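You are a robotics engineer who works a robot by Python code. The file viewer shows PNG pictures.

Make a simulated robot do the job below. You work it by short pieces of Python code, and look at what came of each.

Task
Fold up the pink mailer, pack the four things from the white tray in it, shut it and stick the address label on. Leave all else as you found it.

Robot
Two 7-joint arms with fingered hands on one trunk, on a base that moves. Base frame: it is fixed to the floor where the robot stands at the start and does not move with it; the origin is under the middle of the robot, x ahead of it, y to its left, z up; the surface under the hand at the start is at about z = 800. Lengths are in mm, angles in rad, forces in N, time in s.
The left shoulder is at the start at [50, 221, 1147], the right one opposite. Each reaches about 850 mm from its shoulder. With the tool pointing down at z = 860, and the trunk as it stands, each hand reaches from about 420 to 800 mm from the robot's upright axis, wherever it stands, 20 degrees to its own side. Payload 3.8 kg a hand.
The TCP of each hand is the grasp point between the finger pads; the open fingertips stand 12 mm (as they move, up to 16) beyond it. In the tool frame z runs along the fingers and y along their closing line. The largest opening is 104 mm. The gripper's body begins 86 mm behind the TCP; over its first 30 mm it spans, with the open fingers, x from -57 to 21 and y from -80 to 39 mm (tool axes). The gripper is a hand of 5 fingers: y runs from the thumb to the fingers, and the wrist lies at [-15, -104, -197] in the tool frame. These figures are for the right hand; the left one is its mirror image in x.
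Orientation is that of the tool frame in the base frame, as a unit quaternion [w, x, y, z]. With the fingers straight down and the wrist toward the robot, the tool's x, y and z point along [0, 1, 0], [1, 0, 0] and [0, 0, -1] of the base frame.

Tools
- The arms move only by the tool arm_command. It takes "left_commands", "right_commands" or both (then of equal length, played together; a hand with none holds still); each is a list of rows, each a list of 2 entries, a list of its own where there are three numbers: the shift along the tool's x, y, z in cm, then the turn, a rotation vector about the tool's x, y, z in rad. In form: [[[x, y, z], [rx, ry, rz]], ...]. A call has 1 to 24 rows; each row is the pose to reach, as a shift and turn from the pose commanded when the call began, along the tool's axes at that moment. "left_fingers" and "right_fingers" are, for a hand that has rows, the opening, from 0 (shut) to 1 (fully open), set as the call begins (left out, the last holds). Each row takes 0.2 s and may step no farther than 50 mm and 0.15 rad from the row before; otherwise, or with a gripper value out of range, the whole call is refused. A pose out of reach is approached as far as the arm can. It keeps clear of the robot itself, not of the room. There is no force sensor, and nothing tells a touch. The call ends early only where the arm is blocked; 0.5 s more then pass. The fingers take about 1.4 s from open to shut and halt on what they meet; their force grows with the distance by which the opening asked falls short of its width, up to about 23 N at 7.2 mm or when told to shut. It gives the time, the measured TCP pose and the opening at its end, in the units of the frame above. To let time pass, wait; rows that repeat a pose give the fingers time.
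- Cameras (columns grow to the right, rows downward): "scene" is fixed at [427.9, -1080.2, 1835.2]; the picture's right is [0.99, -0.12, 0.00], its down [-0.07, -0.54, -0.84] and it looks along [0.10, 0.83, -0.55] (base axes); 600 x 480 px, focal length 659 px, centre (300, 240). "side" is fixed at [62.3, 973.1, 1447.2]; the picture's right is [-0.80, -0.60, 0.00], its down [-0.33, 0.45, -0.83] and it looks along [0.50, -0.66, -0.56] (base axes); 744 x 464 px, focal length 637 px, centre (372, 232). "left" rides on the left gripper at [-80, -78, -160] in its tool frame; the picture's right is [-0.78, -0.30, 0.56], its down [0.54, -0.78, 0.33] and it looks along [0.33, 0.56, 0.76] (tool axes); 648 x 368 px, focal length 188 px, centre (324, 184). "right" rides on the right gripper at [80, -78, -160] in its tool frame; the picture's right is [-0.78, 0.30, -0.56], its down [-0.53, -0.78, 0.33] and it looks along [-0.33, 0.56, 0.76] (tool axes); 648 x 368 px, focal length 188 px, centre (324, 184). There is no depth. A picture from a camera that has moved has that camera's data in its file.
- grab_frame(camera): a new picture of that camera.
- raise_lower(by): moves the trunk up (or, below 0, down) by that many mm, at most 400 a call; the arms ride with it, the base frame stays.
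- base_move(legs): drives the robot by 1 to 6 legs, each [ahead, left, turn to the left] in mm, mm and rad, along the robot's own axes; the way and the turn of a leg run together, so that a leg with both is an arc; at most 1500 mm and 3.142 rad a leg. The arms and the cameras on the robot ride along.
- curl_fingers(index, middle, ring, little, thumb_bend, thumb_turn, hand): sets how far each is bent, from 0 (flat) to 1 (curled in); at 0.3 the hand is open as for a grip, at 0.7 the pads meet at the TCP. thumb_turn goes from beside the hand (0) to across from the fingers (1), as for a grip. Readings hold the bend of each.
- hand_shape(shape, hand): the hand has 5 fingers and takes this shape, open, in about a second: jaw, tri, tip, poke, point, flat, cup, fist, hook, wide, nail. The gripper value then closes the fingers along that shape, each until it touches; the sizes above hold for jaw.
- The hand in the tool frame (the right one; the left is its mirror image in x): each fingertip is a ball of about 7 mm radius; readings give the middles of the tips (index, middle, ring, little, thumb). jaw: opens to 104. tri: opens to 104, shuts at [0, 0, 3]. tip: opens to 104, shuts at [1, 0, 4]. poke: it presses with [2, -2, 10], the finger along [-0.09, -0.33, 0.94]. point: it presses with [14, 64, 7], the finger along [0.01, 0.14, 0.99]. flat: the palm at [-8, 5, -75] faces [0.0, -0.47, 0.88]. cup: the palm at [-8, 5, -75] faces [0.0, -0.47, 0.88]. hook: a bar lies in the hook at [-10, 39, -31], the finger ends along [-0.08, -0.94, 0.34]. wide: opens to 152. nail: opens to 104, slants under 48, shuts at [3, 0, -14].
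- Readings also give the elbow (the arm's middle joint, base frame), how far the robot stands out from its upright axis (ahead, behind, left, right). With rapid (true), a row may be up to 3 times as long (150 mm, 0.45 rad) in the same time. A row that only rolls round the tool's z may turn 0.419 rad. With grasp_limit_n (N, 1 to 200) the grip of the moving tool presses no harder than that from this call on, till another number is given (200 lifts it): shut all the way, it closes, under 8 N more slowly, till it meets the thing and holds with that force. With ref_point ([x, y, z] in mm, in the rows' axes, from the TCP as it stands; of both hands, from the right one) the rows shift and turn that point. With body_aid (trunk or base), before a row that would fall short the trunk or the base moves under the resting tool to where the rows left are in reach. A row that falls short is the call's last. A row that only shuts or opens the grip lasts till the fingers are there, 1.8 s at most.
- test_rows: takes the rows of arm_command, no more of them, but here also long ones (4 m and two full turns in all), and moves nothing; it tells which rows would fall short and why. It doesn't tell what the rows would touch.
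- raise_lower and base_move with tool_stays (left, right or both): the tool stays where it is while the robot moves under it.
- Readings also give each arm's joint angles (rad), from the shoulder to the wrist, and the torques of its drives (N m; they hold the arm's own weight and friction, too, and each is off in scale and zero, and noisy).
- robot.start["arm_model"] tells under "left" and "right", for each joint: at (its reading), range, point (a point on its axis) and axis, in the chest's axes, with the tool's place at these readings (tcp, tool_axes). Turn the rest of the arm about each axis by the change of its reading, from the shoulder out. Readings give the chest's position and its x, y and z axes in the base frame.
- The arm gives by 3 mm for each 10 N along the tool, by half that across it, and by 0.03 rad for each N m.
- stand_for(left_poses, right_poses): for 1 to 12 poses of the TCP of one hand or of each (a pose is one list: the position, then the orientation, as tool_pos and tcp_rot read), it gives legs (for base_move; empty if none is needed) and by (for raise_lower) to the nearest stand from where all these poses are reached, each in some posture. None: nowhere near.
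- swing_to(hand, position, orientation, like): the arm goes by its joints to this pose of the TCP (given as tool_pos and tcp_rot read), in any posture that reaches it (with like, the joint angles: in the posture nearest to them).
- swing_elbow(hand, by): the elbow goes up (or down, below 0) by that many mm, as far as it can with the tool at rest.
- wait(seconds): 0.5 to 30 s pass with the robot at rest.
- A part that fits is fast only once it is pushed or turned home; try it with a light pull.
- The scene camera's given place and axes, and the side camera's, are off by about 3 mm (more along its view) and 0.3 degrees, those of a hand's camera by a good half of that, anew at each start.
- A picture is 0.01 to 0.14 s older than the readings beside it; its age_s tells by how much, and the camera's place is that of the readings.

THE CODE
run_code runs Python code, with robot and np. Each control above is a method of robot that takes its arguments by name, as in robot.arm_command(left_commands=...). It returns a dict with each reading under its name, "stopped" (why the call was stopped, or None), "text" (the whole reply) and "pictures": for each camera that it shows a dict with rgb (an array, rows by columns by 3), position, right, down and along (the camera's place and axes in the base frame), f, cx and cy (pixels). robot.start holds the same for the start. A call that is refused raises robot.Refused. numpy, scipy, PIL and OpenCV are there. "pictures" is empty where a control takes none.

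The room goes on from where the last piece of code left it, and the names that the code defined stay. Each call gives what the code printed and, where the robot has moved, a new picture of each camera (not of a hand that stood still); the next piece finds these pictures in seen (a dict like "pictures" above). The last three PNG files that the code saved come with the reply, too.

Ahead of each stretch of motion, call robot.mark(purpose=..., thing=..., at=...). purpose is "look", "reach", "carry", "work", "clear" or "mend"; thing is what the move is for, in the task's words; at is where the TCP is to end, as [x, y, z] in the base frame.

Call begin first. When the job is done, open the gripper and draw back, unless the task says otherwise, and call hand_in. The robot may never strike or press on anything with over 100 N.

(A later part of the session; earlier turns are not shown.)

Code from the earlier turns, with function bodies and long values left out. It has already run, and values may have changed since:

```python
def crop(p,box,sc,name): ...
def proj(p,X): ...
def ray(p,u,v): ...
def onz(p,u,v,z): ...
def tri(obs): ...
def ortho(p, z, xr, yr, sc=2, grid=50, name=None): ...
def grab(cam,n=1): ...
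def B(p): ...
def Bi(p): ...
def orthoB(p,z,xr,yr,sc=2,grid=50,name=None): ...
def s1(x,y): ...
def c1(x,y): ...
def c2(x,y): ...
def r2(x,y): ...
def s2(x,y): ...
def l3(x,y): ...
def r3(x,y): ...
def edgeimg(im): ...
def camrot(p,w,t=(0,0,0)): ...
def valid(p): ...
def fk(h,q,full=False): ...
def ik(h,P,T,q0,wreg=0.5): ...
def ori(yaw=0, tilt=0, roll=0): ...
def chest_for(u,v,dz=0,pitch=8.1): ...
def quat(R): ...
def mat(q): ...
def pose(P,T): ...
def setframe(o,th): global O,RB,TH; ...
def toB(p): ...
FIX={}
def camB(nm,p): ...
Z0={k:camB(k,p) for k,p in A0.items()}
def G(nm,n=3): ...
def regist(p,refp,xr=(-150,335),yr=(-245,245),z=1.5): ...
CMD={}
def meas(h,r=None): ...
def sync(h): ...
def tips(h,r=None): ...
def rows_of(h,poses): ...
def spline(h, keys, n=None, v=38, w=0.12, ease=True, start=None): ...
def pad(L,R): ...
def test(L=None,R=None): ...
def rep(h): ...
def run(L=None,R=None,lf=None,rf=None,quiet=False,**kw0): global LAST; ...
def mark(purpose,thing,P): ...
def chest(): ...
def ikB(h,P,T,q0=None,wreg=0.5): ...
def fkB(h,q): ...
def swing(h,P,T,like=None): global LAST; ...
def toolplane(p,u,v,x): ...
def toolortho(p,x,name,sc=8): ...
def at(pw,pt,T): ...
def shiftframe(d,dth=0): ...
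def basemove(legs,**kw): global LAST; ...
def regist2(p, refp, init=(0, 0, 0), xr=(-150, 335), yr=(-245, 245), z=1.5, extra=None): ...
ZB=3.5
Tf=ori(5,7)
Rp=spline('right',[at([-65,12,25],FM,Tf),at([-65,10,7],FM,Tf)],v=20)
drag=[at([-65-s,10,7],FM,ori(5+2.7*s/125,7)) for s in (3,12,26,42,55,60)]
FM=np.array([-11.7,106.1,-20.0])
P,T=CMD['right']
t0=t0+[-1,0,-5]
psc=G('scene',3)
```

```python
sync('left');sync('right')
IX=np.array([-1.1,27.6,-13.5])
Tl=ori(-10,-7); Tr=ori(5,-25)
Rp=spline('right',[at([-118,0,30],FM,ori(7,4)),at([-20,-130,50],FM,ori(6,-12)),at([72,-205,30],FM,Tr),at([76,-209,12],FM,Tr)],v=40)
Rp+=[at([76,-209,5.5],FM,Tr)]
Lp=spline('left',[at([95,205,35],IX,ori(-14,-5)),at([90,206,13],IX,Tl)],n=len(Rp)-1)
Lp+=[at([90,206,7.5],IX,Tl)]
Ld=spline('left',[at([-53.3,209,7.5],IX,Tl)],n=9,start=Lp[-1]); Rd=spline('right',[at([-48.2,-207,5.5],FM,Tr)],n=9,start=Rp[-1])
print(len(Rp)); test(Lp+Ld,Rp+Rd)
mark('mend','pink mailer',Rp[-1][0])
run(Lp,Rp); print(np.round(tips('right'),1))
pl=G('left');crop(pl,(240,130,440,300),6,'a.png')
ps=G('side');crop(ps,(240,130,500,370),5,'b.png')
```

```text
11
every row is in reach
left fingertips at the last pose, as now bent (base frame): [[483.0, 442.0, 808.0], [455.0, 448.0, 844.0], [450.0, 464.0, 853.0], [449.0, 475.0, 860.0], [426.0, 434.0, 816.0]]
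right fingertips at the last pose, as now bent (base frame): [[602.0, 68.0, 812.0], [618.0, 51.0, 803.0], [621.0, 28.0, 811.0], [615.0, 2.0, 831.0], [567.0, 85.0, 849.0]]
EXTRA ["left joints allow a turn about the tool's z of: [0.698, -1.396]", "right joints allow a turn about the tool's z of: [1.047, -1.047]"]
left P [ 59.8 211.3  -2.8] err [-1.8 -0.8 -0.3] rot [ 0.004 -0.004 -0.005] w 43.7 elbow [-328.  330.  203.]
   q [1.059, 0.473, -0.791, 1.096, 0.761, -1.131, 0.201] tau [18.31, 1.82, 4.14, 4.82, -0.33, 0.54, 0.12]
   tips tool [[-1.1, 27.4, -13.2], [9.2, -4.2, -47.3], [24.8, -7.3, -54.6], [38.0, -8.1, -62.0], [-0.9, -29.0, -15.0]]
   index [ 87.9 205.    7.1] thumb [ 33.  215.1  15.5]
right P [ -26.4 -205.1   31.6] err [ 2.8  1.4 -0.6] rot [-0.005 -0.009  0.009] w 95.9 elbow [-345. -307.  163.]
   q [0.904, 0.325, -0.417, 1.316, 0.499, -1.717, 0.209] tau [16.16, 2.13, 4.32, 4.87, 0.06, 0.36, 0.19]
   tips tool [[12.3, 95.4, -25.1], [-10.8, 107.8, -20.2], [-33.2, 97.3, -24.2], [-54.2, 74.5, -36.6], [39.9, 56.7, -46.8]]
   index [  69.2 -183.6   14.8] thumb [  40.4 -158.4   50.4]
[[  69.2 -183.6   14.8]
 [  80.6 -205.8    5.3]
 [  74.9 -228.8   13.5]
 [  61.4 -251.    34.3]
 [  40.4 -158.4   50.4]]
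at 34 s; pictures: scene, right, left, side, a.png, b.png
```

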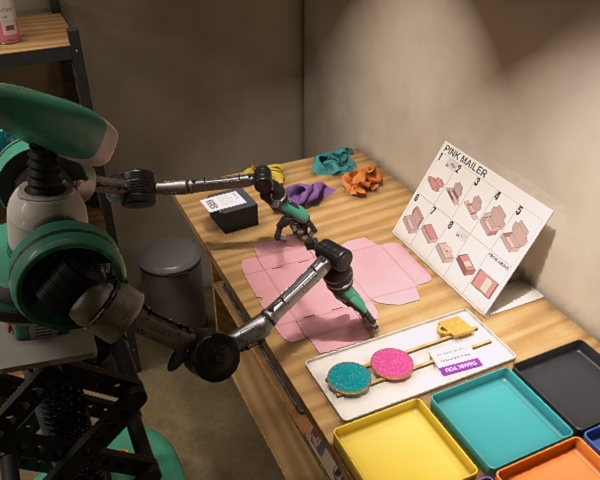

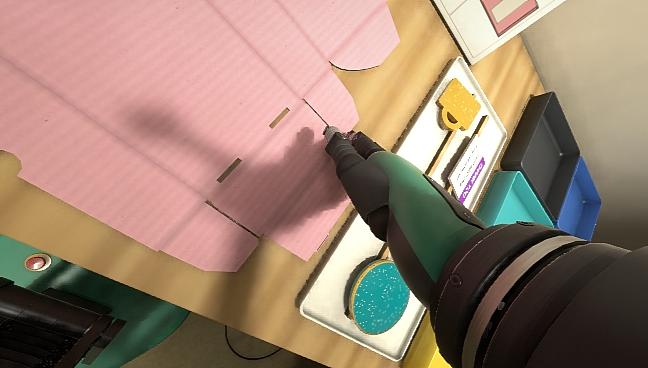

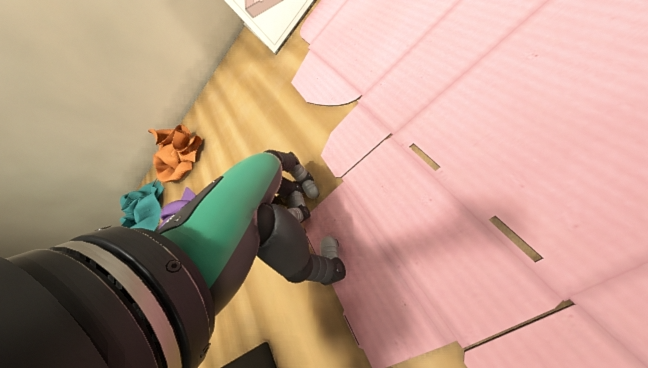

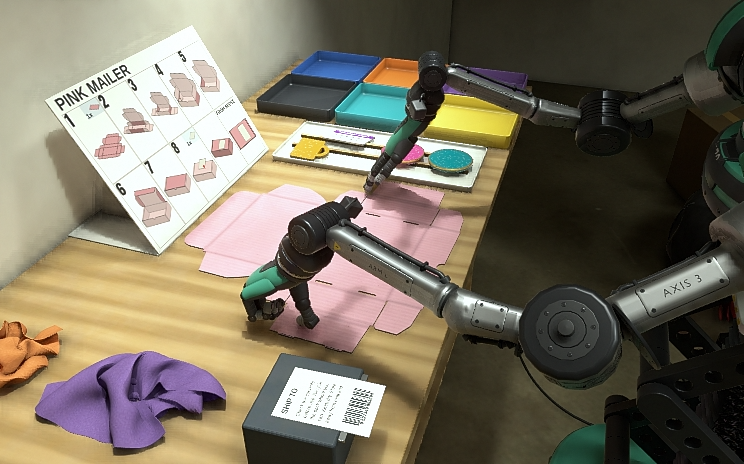

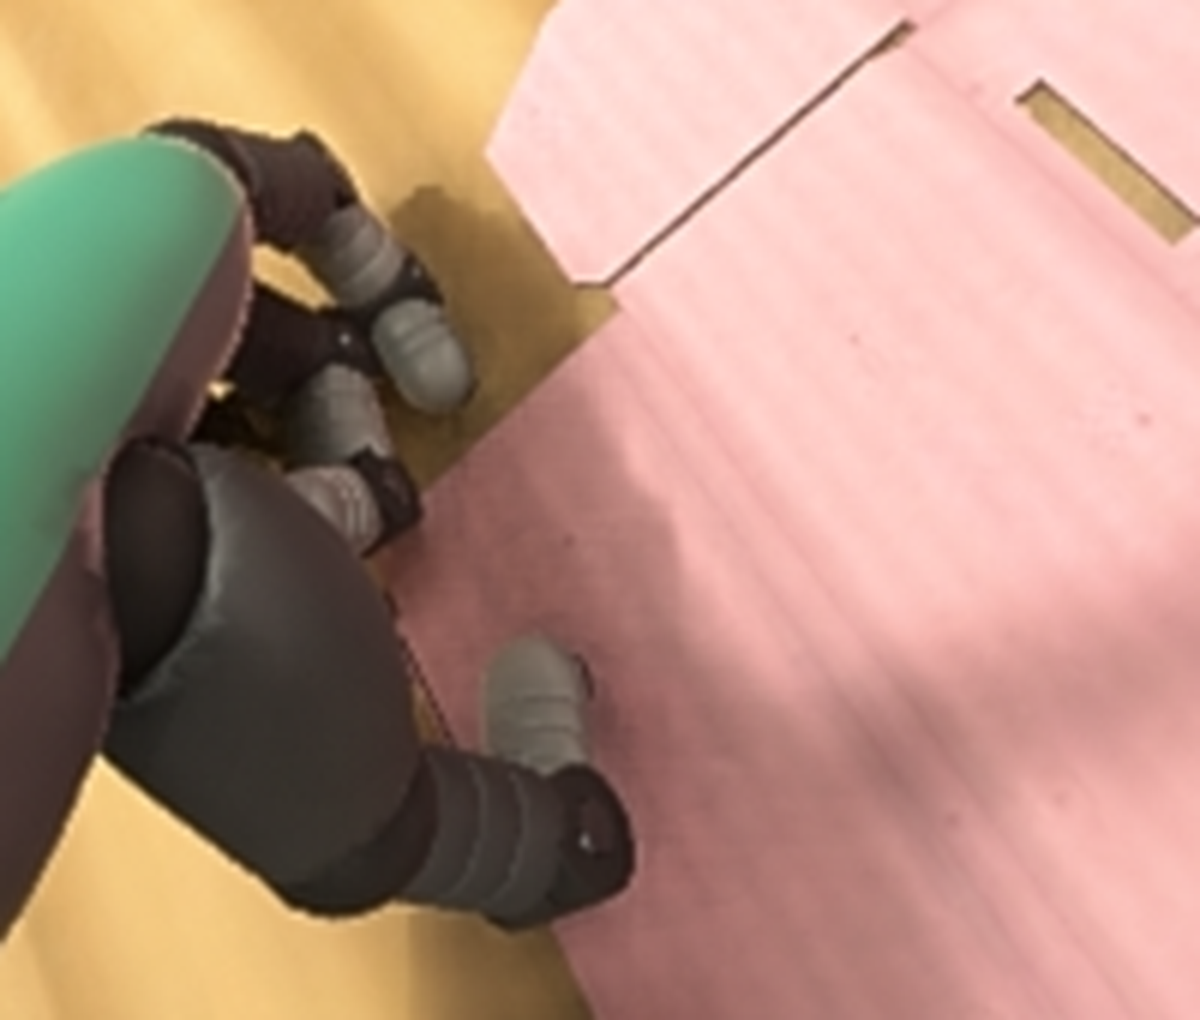

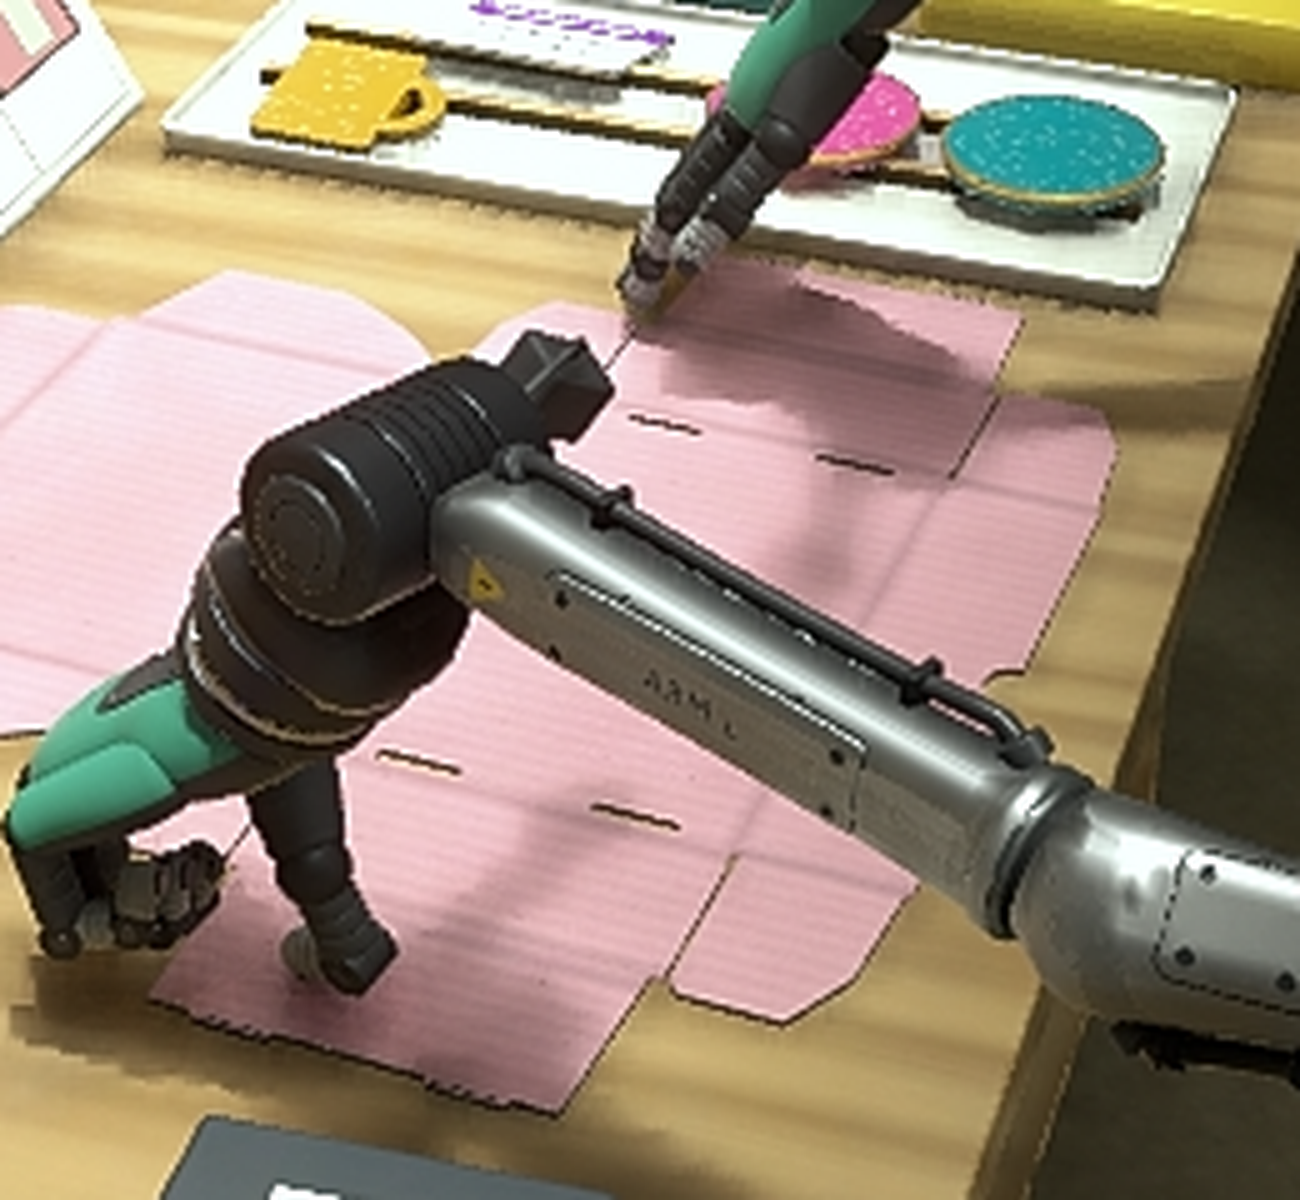

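```python
sync('left');sync('right')
FM=np.array([-10.8,107.8,-20.2])
Tl=CMD['left'][1];Tr=CMD['right'][1]
mark('work','pink mailer',at([-48,-207,4],FM,Tr)[0])
Ld=[at([u,205.5,5.5],IX,Tl) for u in (86,79,67,54,46)]
Rd=[at([u,-207,3.8],FM,Tr) for u in (77,68,57,45,38)]
run(Ld,Rd); print(np.round(tips('right'),1))
psc=G('scene',3); print(regist2(psc,Z0['scene'],(-30,0,0),z=ZB))
pl=G('left');crop(pl,(240,130,440,300),6,'a.png')
```

```text
EXTRA ["left joints allow a turn about the tool's z of: [1.222, -1.745]", "right joints allow a turn about the tool's z of: [0.698, -1.571]"]
left P [ 17.7 209.9  -4. ] err [ 0.1 -1.9  0.6] rot [-0.002 -0.004  0.001] w 44.8 elbow [-364.  368.  184.]
   q [0.937, 0.595, -0.77, 1.363, 0.744, -1.178, 0.309] tau [13.7, 2.09, 3.35, 3.62, -0.11, -0.07, 0.01]
   tips tool [[-0.8, 29.5, -14.0], [9.2, -4.2, -47.3], [24.8, -7.3, -54.6], [38.0, -8.1, -62.0], [-0.9, -29.0, -15.0]]
   index [ 48.  203.7   6.5] thumb [ -9.1 213.8  14.2]
right P [ -70.4 -207.5   28.2] err [-1.3 -1.2 -1.9] rot [ 0.     0.003 -0.   ] w 95.9 elbow [-375. -323.  141.]
   q [0.766, 0.386, -0.386, 1.545, 0.518, -1.787, 0.265] tau [16.51, 2.16, 4.86, 5.16, 0.06, 0.28, 0.13]
   tips tool [[12.3, 95.4, -25.1], [-9.7, 109.1, -24.8], [-33.2, 97.3, -24.2], [-54.2, 74.5, -36.6], [39.9, 56.7, -46.8]]
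   index [  25.2 -186.    11.1] thumb [  -3.5 -160.8   46.8]
[[  25.2 -186.    11.1]
 [  39.6 -206.8    5.3]
 [  30.9 -231.2    9.8]
 [  17.4 -253.5   30.7]
 [  -3.5 -160.8   46.8]]
(0.983, array([-27.  ,   0.1 ,  -1.04]))
at 36 s; pictures: scene, right, left, side, a.png
```

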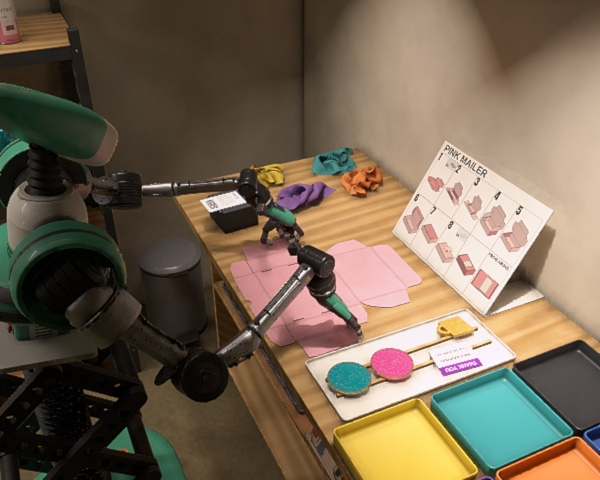

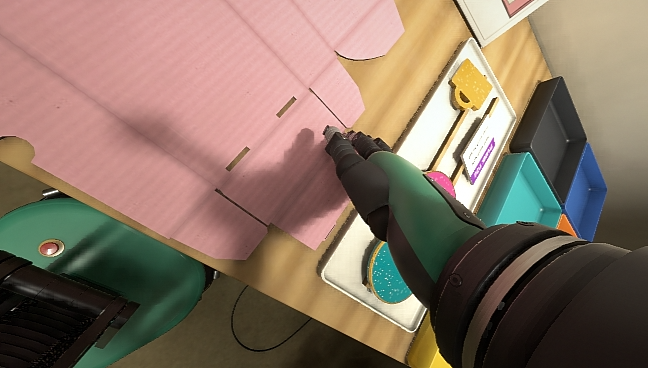

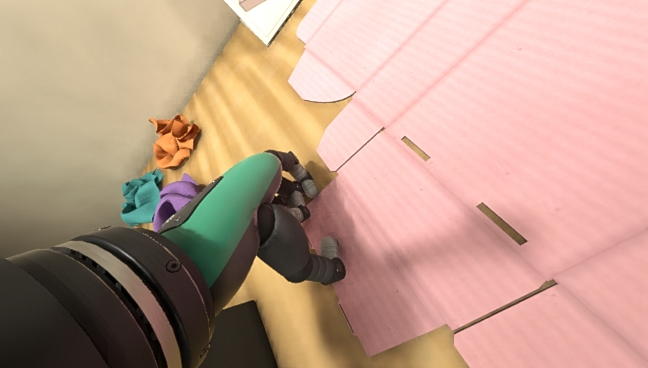

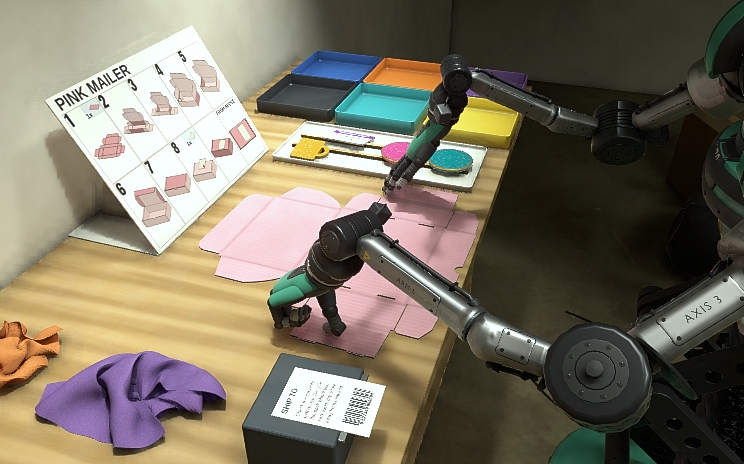

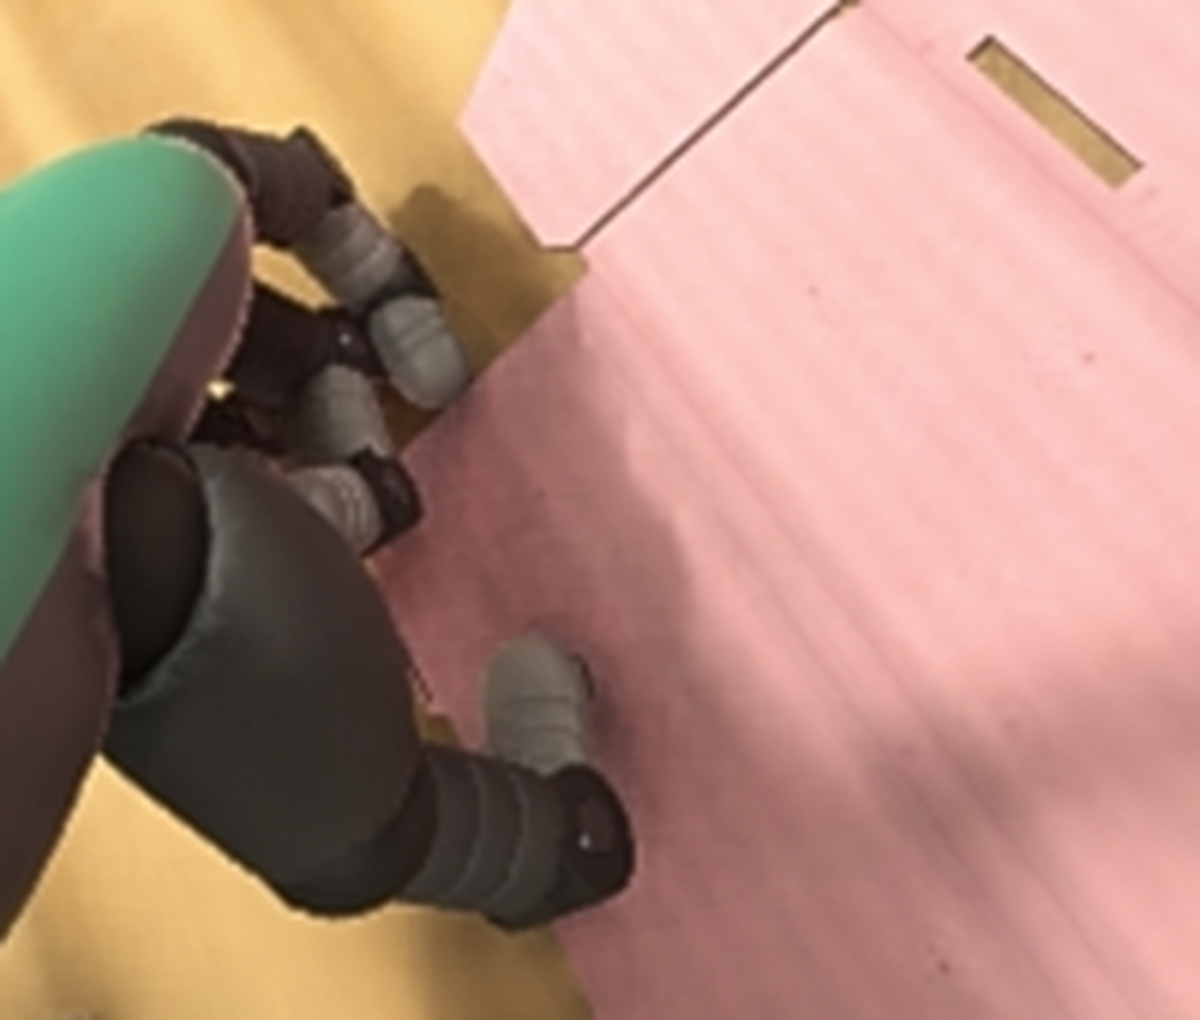

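```python
a=regist2(G('left'),Z0['left'],(-29,0,-1.2),z=ZB); b=regist2(G('right'),Z0['left'],(-29,0,-1.2),z=ZB); print(a,b)
x=(a[1]+b[1])/2
dl=(-124-207*np.radians(0.5))-(x[0]-207*np.radians(x[2])); dr=(-124+207*np.radians(0.5))-(x[0]+207*np.radians(x[2])); print(dl,dr)
Pl,Tl=CMD['left'];Pr,Tr=CMD['right']
Ld=spline('left',[(Pl+[dl,2,0],Tl)],n=8);Rd=spline('right',[(Pr+[dr,2,1.3],Tr)],n=8)
run(Ld,Rd); print(np.round(tips('right'),1))
pl=G('left');pr=G('right');psc=G('scene')
print(regist2(pl,Z0['left'],(-124,0,0.5),xr=(-40,335),z=ZB),regist2(pr,Z0['left'],(-124,0,0.5),xr=(-40,335),z=ZB),regist2(psc,Z0['scene'],(-124,0,0.5),xr=(-40,335),z=ZB))
ortho(pr,ZB,(-280,230),(-280,280),2.2,20,name='a.png');ortho(pl,ZB,(-280,230),(-280,280),2.2,20,name='b.png');
```

```text
(0.994, array([-29.52,  -0.89,  -1.56])) (0.991, array([-30.5 ,  -0.17,  -1.16]))
-100.70986668602856 -87.27013331397143
EXTRA ["left joints allow a turn about the tool's z of: [2.443, -2.793]", "right joints allow a turn about the tool's z of: [2.618, -2.443]"]
left P [-83.  212.2  -3.9] err [ 0.  -1.6  0.7] rot [-0.002 -0.001  0.   ] w 43.6 elbow [-428.  428.  186.]
   q [0.698, 0.855, -0.731, 1.84, 0.726, -1.225, 0.529] tau [11.47, 3.3, 3.75, 3.39, -0.19, 0.11, 0.06]
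   tips tool [[-0.7, 28.4, -13.4], [9.2, -4.2, -47.3], [24.8, -7.3, -54.6], [38.0, -8.1, -62.0], [-0.9, -29.0, -15.0]]
   index [-53.9 206.2   6.1] thumb [-109.8  216.    14.4]
right P [-158.  -205.3   33.1] err [-1.7 -1.   1.7] rot [ 0.     0.003 -0.   ] w 95.9 elbow [-431. -351.  115.]
   q [0.522, 0.49, -0.326, 1.941, 0.562, -1.894, 0.389] tau [10.85, 3.98, 5.01, 4.73, 0.13, 0.12, 0.13]
   tips tool [[12.3, 95.4, -25.1], [-10.7, 105.3, -18.3], [-33.2, 97.3, -24.2], [-54.2, 74.5, -36.6], [39.9, 56.7, -46.8]]
   index [ -62.5 -183.8   16. ] thumb [ -91.1 -158.6   51.7]
[[ -62.5 -183.8   16. ]
 [ -54.1 -206.2    5.8]
 [ -56.8 -229.    14.7]
 [ -70.2 -251.2   35.6]
 [ -91.1 -158.6   51.7]]
(0.993, array([-126.3 ,    0.28,   -0.33])) (0.992, array([-125.92,    1.98,   -0.02])) (0.983, array([-122.8 ,   -0.19,    0.05]))
at 38 s; pictures: scene, right, left, side, a.png, b.png
```

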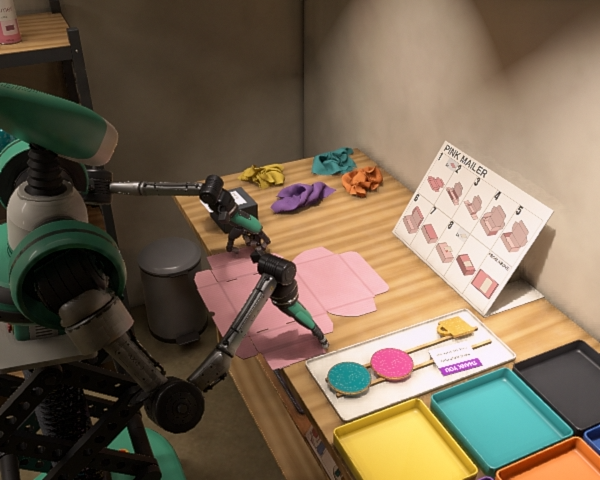

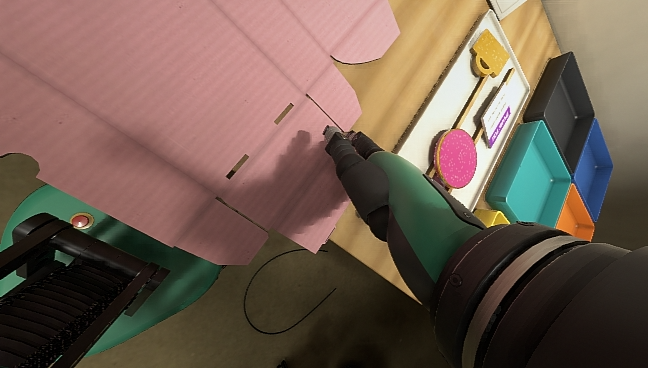

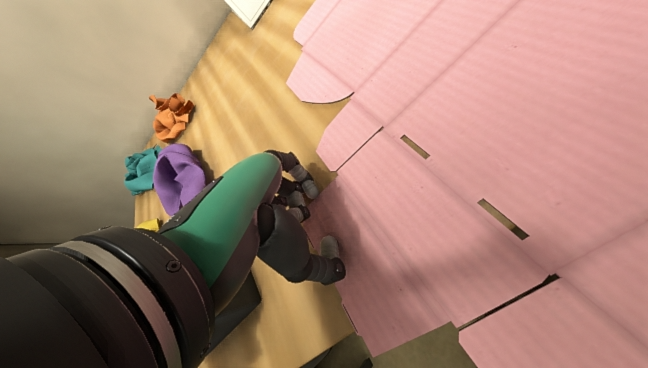

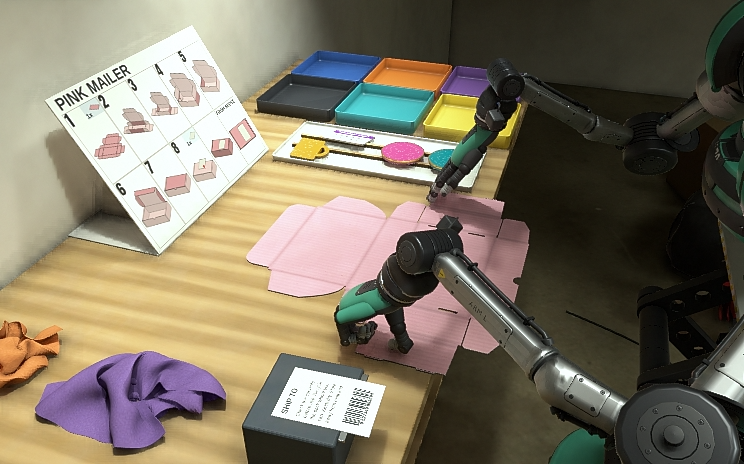

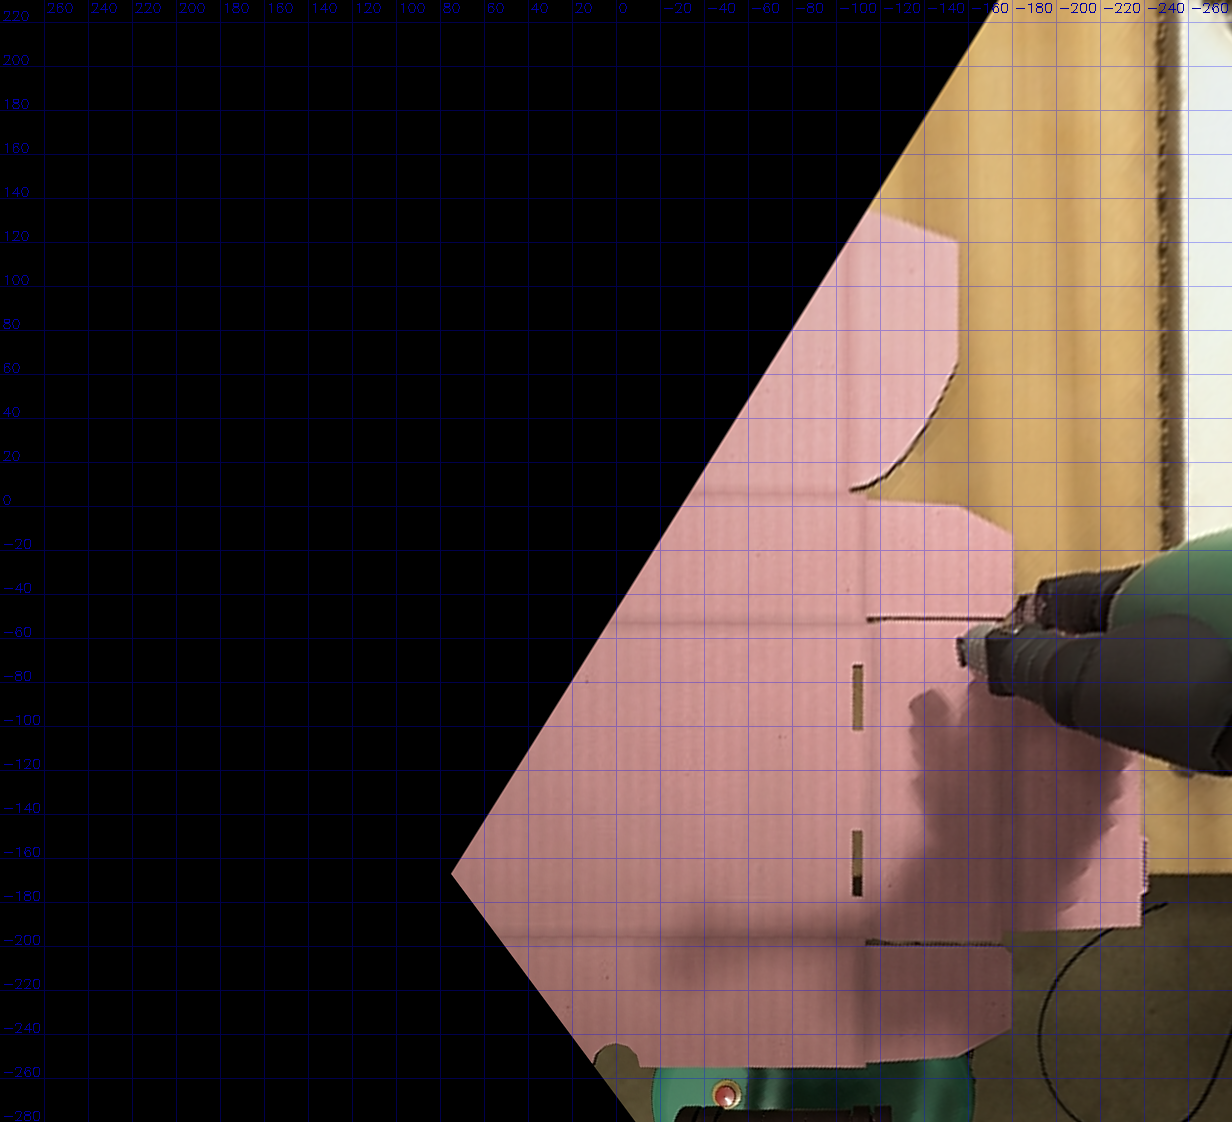

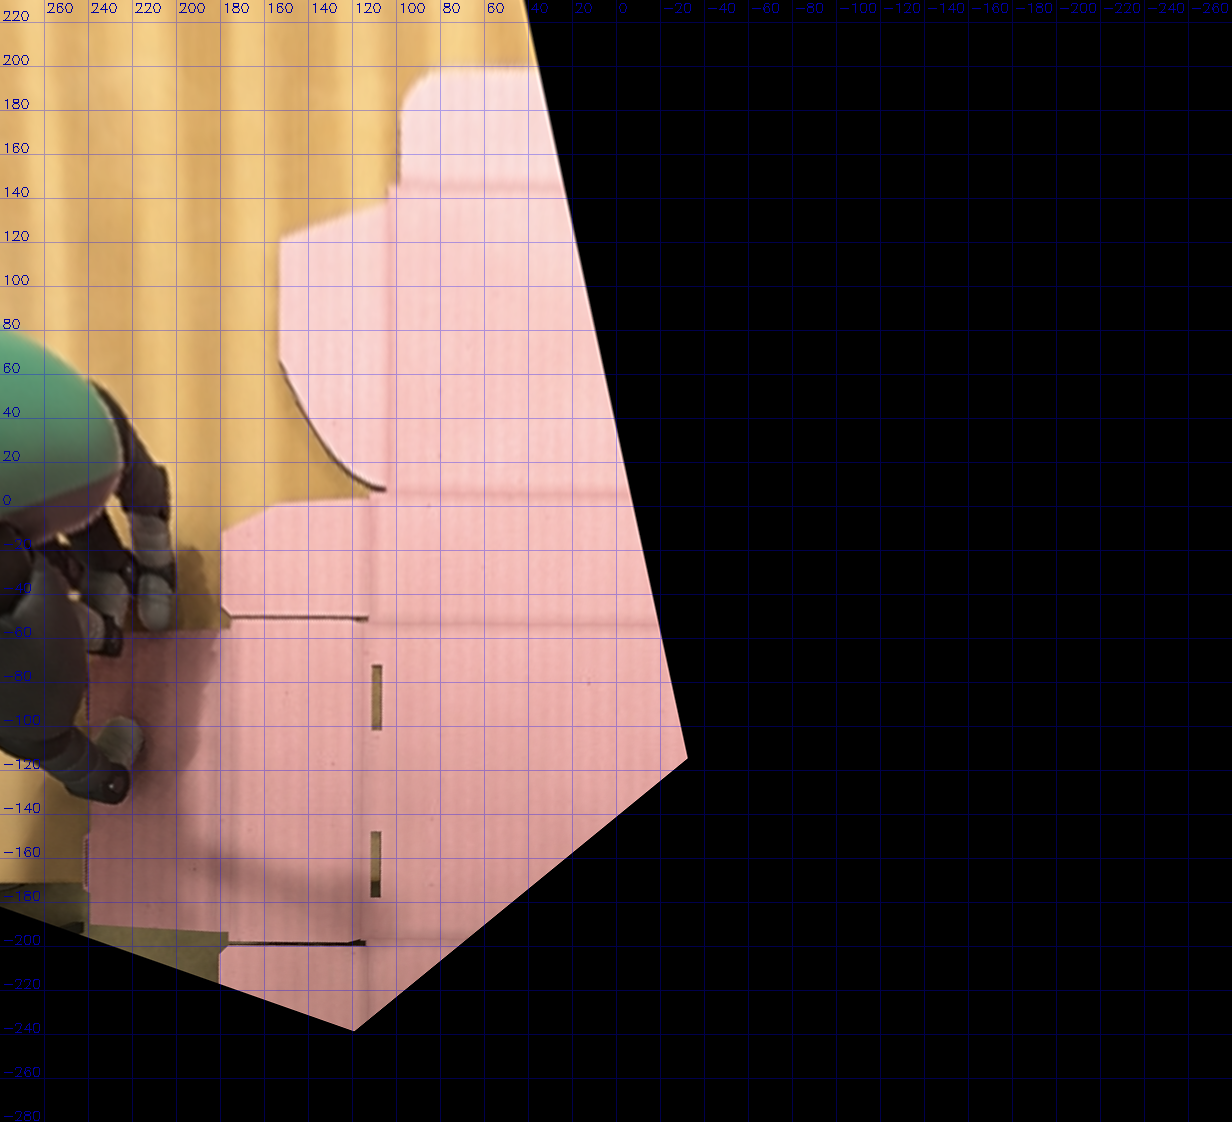

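```python
sync('left');sync('right')
FM=np.array([-11,106,-20.0])
Tr=ori(10,0)
Rp=spline('right',[at([-50,-204,22],FM,ori(5,-23)),at([-120,-90,40],FM,ori(8,-10)),at([-189,-5,22],FM,Tr),at([-191,0,13],FM,Tr)],v=38)
Lp=spline('left',[at([-45,206,22],IX,ori(-11,-6)),at([60,205,45],IX,ori(-20,-2)),at([108,197,45],IX,ori(-25,0))],n=len(Rp))
Rp+=[at([-191,0,z],FM,Tr) for z in (9,6.5,4.5)]
print(len(Rp));test(Lp,Rp)
mark('work','pink mailer',Rp[-1][0])
run(Lp,Rp); print(np.round(tips('right'),1))
ps=G('side');crop(ps,(220,150,560,400),4,'a.png')
```

```text
12
every row is in reach
left fingertips at the last pose, as now bent (base frame): [[643.0, 483.0, 845.0], [611.0, 497.0, 878.0], [610.0, 513.0, 886.0], [611.0, 525.0, 893.0], [584.0, 490.0, 846.0]]
right fingertips at the last pose, as now bent (base frame): [[398.0, 219.0, 810.0], [417.0, 203.0, 802.0], [421.0, 180.0, 808.0], [411.0, 150.0, 821.0], [351.0, 226.0, 832.0]]
EXTRA ["left joints allow a turn about the tool's z of: [0.524, -1.745]", "right joints allow a turn about the tool's z of: [0.873, -4.538]"]
left P [ 82.7 210.6  30.3] err [-0.8  1.  -1.2] rot [-0.001  0.006  0.005] w 43.7 elbow [-328.  337.  212.]
   q [1.101, 0.482, -0.737, 1.033, 0.958, -1.049, -0.178] tau [18.45, 2.1, 3.86, 5.27, -0.01, 0.66, 0.14]
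   tips tool [[-0.7, 28.4, -13.4], [9.2, -4.2, -47.3], [24.8, -7.3, -54.6], [38.0, -8.1, -62.0], [-0.9, -29.0, -15.0]]
   index [108.3 198.1  43.5] thumb [ 56.1 221.9  45.5]
right P [-297.7   -4.8  -12.1] err [-0.4  2.8  3.4] rot [ 0.005 -0.003 -0.007] w 95.9 elbow [-530. -320.   68.]
   q [0.182, 0.417, -0.997, 2.36, -0.243, -1.606, 0.862] tau [4.34, 0.04, 2.2, 4.76, -0.02, 0.45, 0.16]
   tips tool [[12.3, 95.4, -25.1], [-11.0, 107.1, -20.0], [-33.2, 97.3, -24.2], [-54.2, 74.5, -36.6], [39.9, 56.7, -46.8]]
   index [-205.8   23.1   13.4] thumb [-248.6   43.8   35.1]
[[-205.8   23.1   13.4]
 [-190.3    2.1    8.3]
 [-196.3  -21.4   12.3]
 [-215.3  -46.    24.5]
 [-248.6   43.8   35.1]]
at 41 s; pictures: scene, right, left, side, a.png
```

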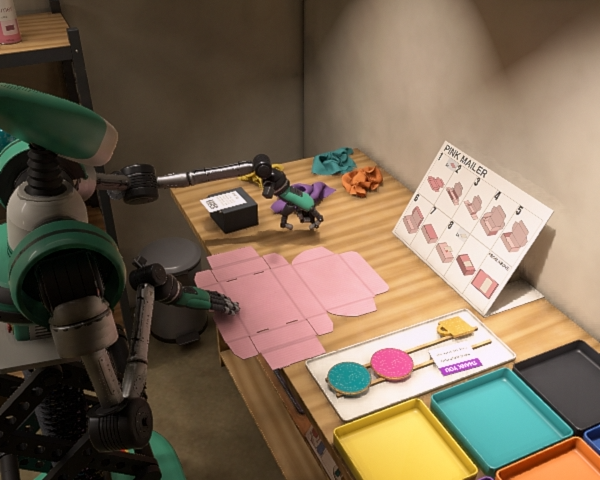

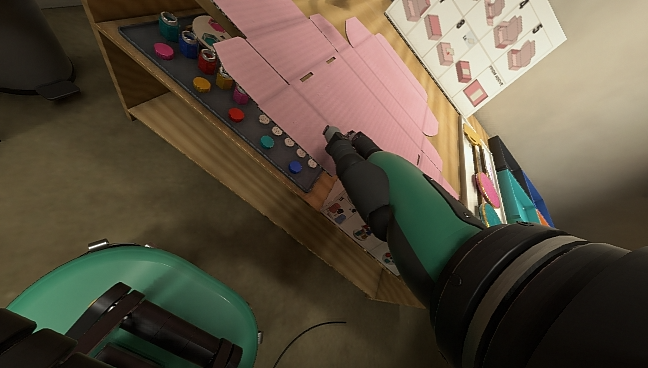

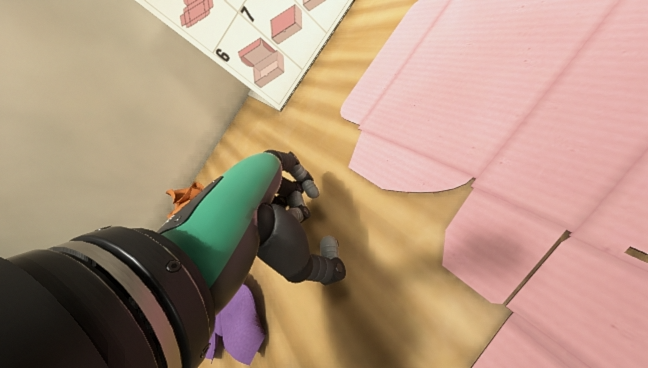

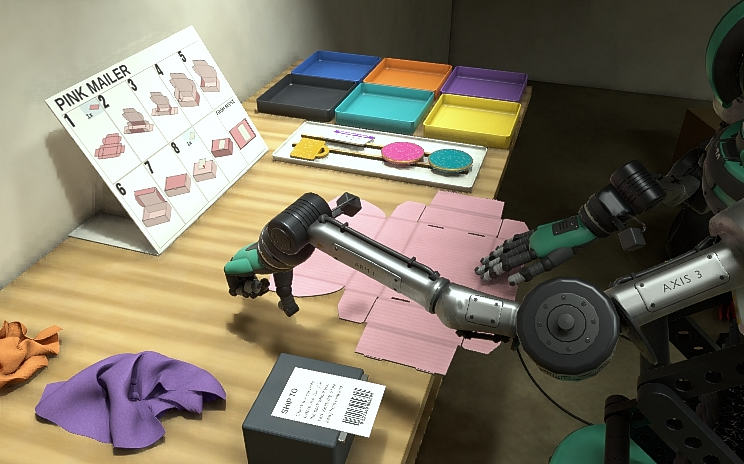

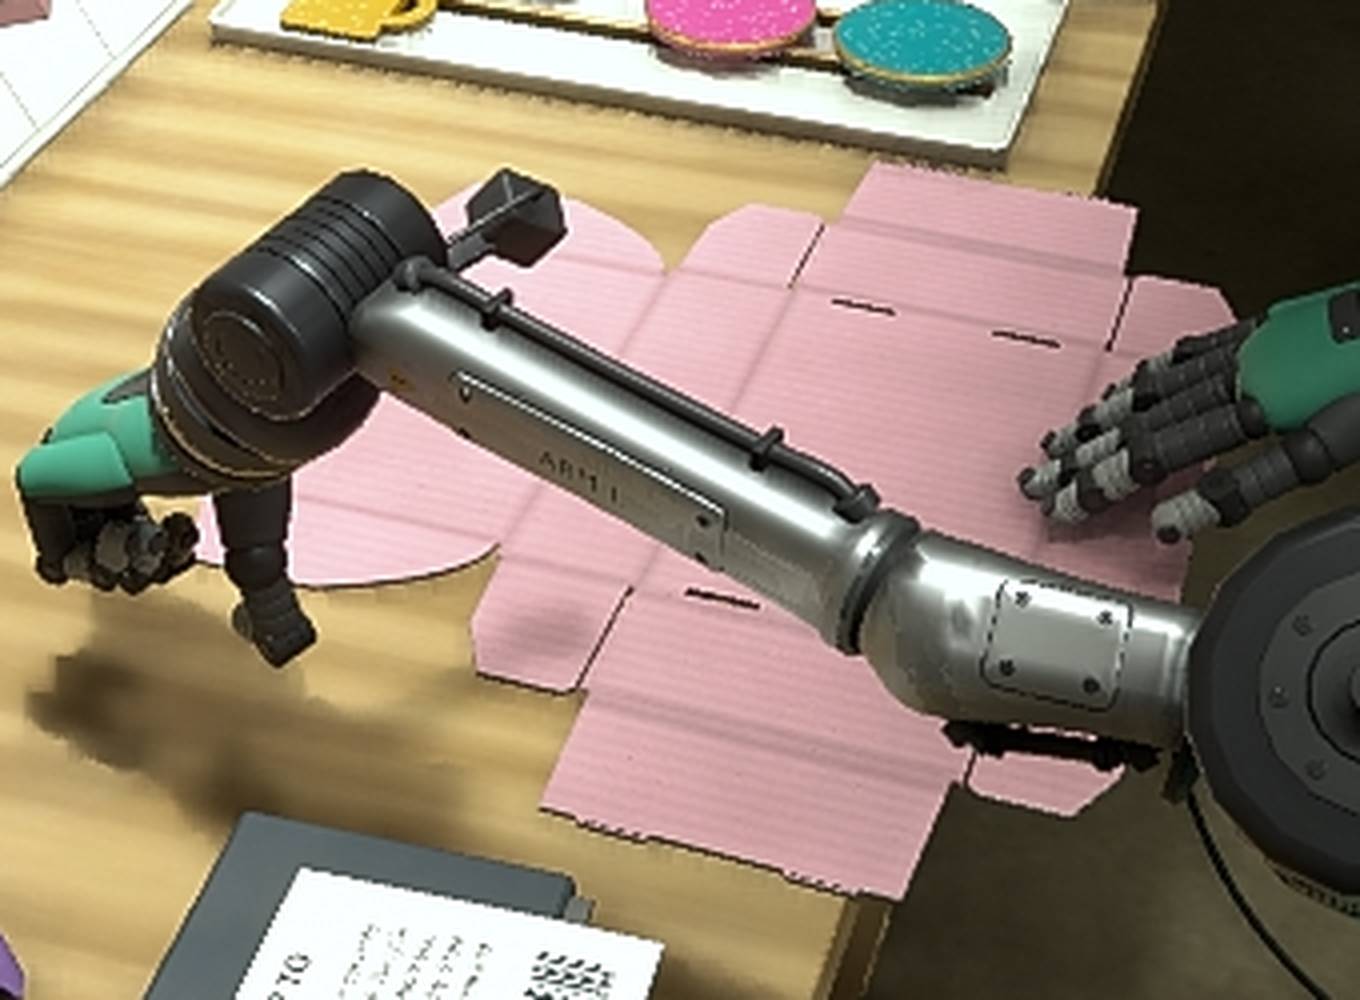

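```python
P,T=CMD['right']
run(None,[(P+[0,0,-2],T),(P+[0,0,-4],T)]); print(np.round(tips('right'),1))
pl=G('left');ps=G('side');pr=G('right');psc=G('scene')
crop(ps,(220,150,560,400),4,'a.png');crop(psc,(180,220,420,390),5,'b.png')
```

```text
EXTRA ["right joints allow a turn about the tool's z of: [0.873, -4.538]"]
right P [-296.8   -5.5  -15.2] err [0.5 2.1 4.3] rot [ 0.004  0.001 -0.005] w 95.9 elbow [-530. -320.   71.]
   q [0.178, 0.419, -0.995, 2.351, -0.239, -1.593, 0.862] tau [3.97, 0.41, 1.88, 5.06, -0.12, 0.33, 0.26]
   tips tool [[11.3, 96.7, -25.4], [-11.4, 109.4, -23.5], [-34.0, 97.4, -24.8], [-54.2, 74.5, -36.6], [39.9, 56.7, -46.8]]
   index [-203.3   21.8   10.2] thumb [-247.6   43.2   31.8]
[[-203.3   21.8   10.2]
 [-187.     1.6    8.2]
 [-195.   -22.7    9.4]
 [-214.2  -46.5   21.1]
 [-247.6   43.2   31.8]]
at 42 s; pictures: scene, right, side, a.png, b.png
```

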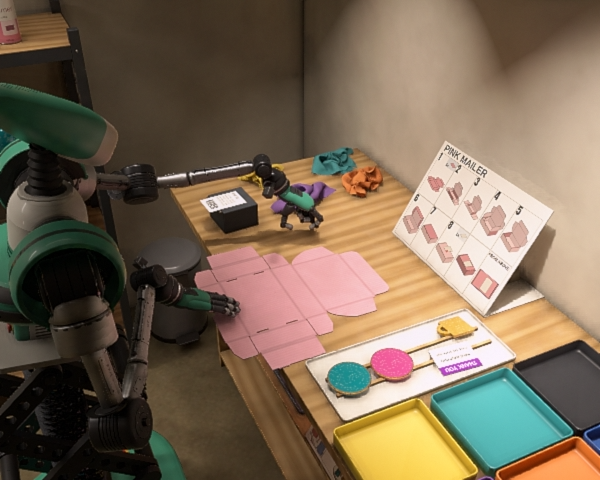

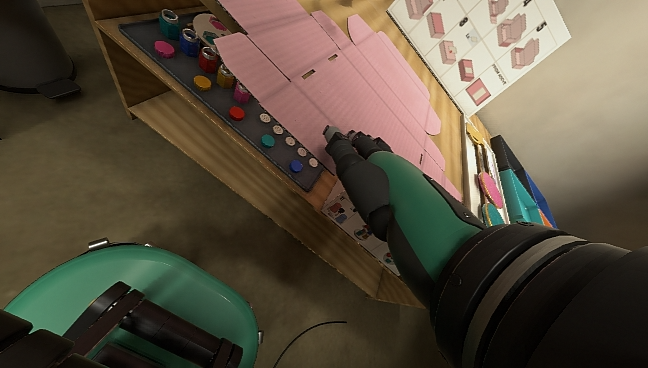

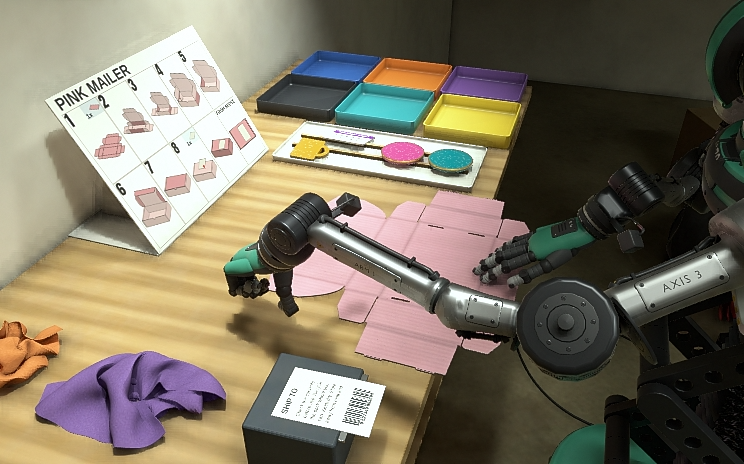

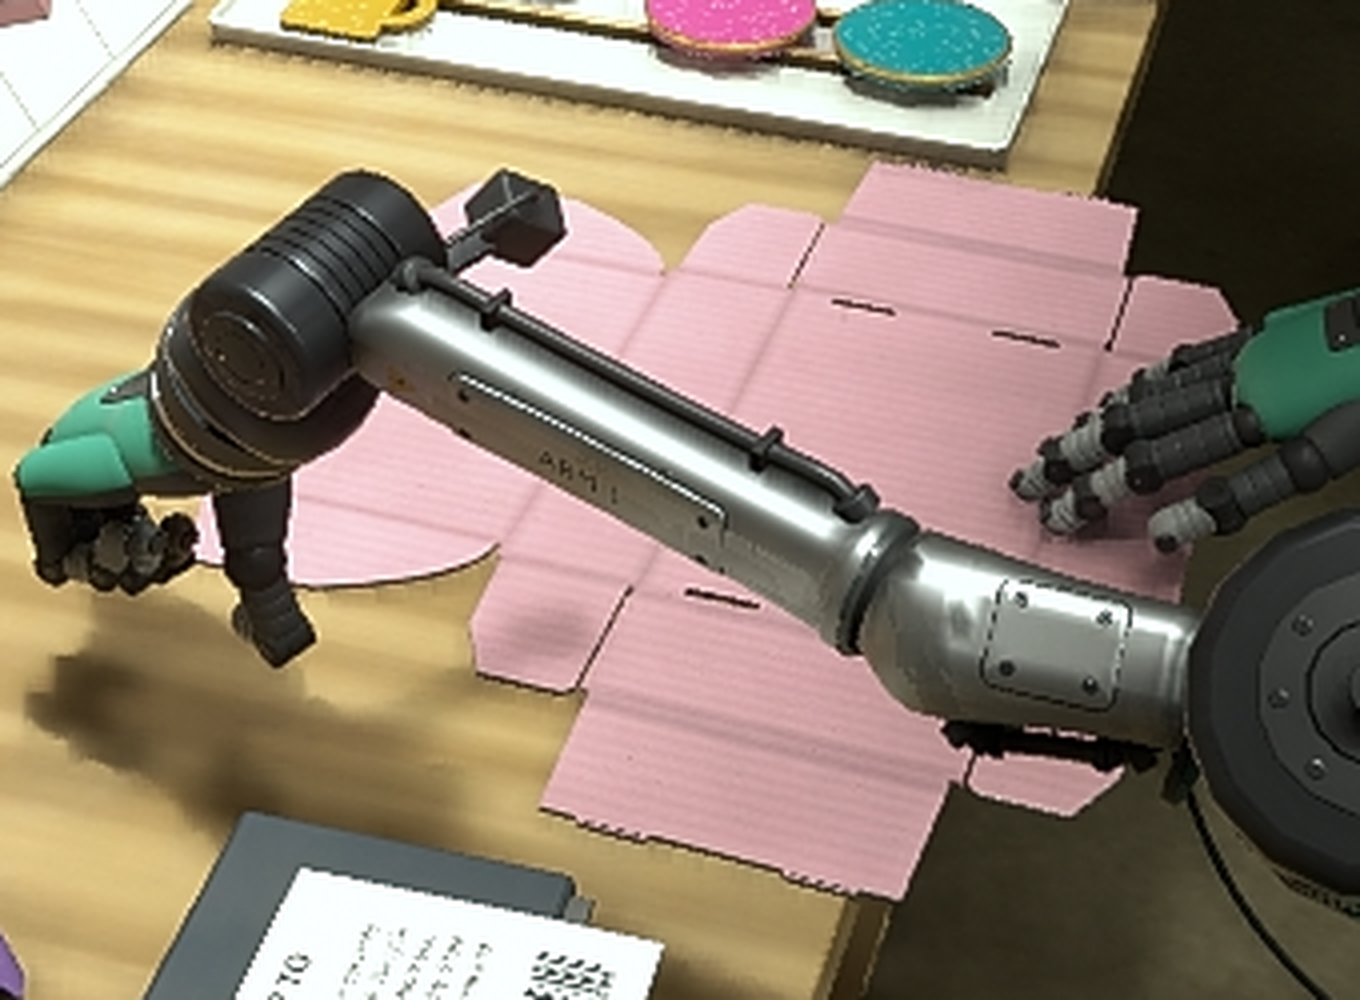

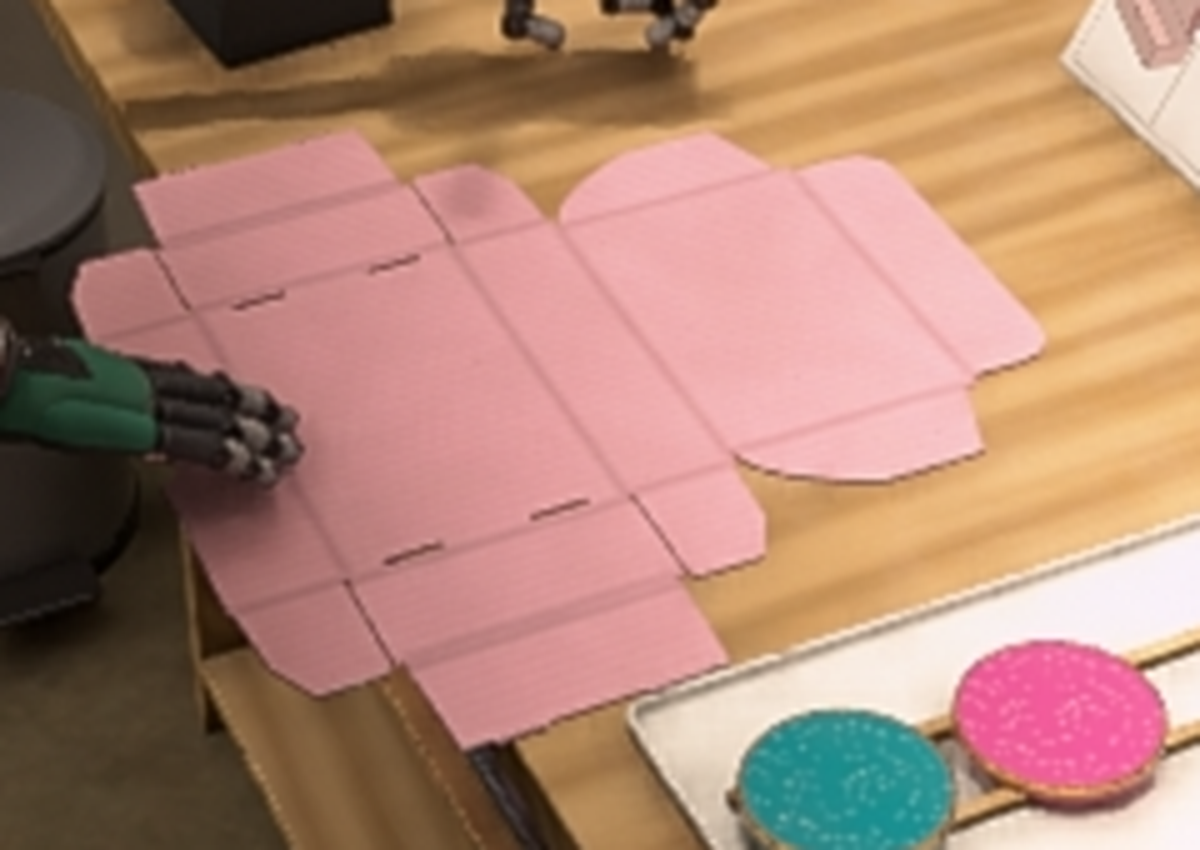

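```python
P,T=CMD['right']
run(None,[(P+[-2,0,-2],T),(P+[-4,0,-4],T),(P+[-5,0,-6],T)]); print(np.round(tips('right'),1))
pl=G('left');ps=G('side');pr=G('right');psc=G('scene')
crop(ps,(220,150,560,400),4,'a.png');crop(psc,(180,220,420,390),5,'b.png')
```

```text
EXTRA ["right joints allow a turn about the tool's z of: [0.873, -4.712]"]
right P [-301.9   -6.2  -23.3] err [0.4 1.4 2.2] rot [ 0.003  0.003 -0.005] w 95.9 elbow [-534. -321.   74.]
   q [0.162, 0.429, -1.005, 2.347, -0.255, -1.578, 0.874] tau [5.19, -0.67, 2.56, 5.66, -0.11, 0.25, 0.18]
   tips tool [[12.6, 95.9, -24.9], [-11.0, 102.4, -14.0], [-32.6, 96.7, -23.9], [-54.2, 74.5, -36.6], [39.9, 56.7, -46.8]]
   index [-209.5   22.4    1.4] thumb [-252.7   42.6   23.5]
[[-209.5   22.4    1.4]
 [-199.1    0.2   -9.6]
 [-201.1  -22.1    0.3]
 [-219.3  -47.1   13. ]
 [-252.7   42.6   23.5]]
at 43 s; pictures: scene, right, side, a.png, b.png
```

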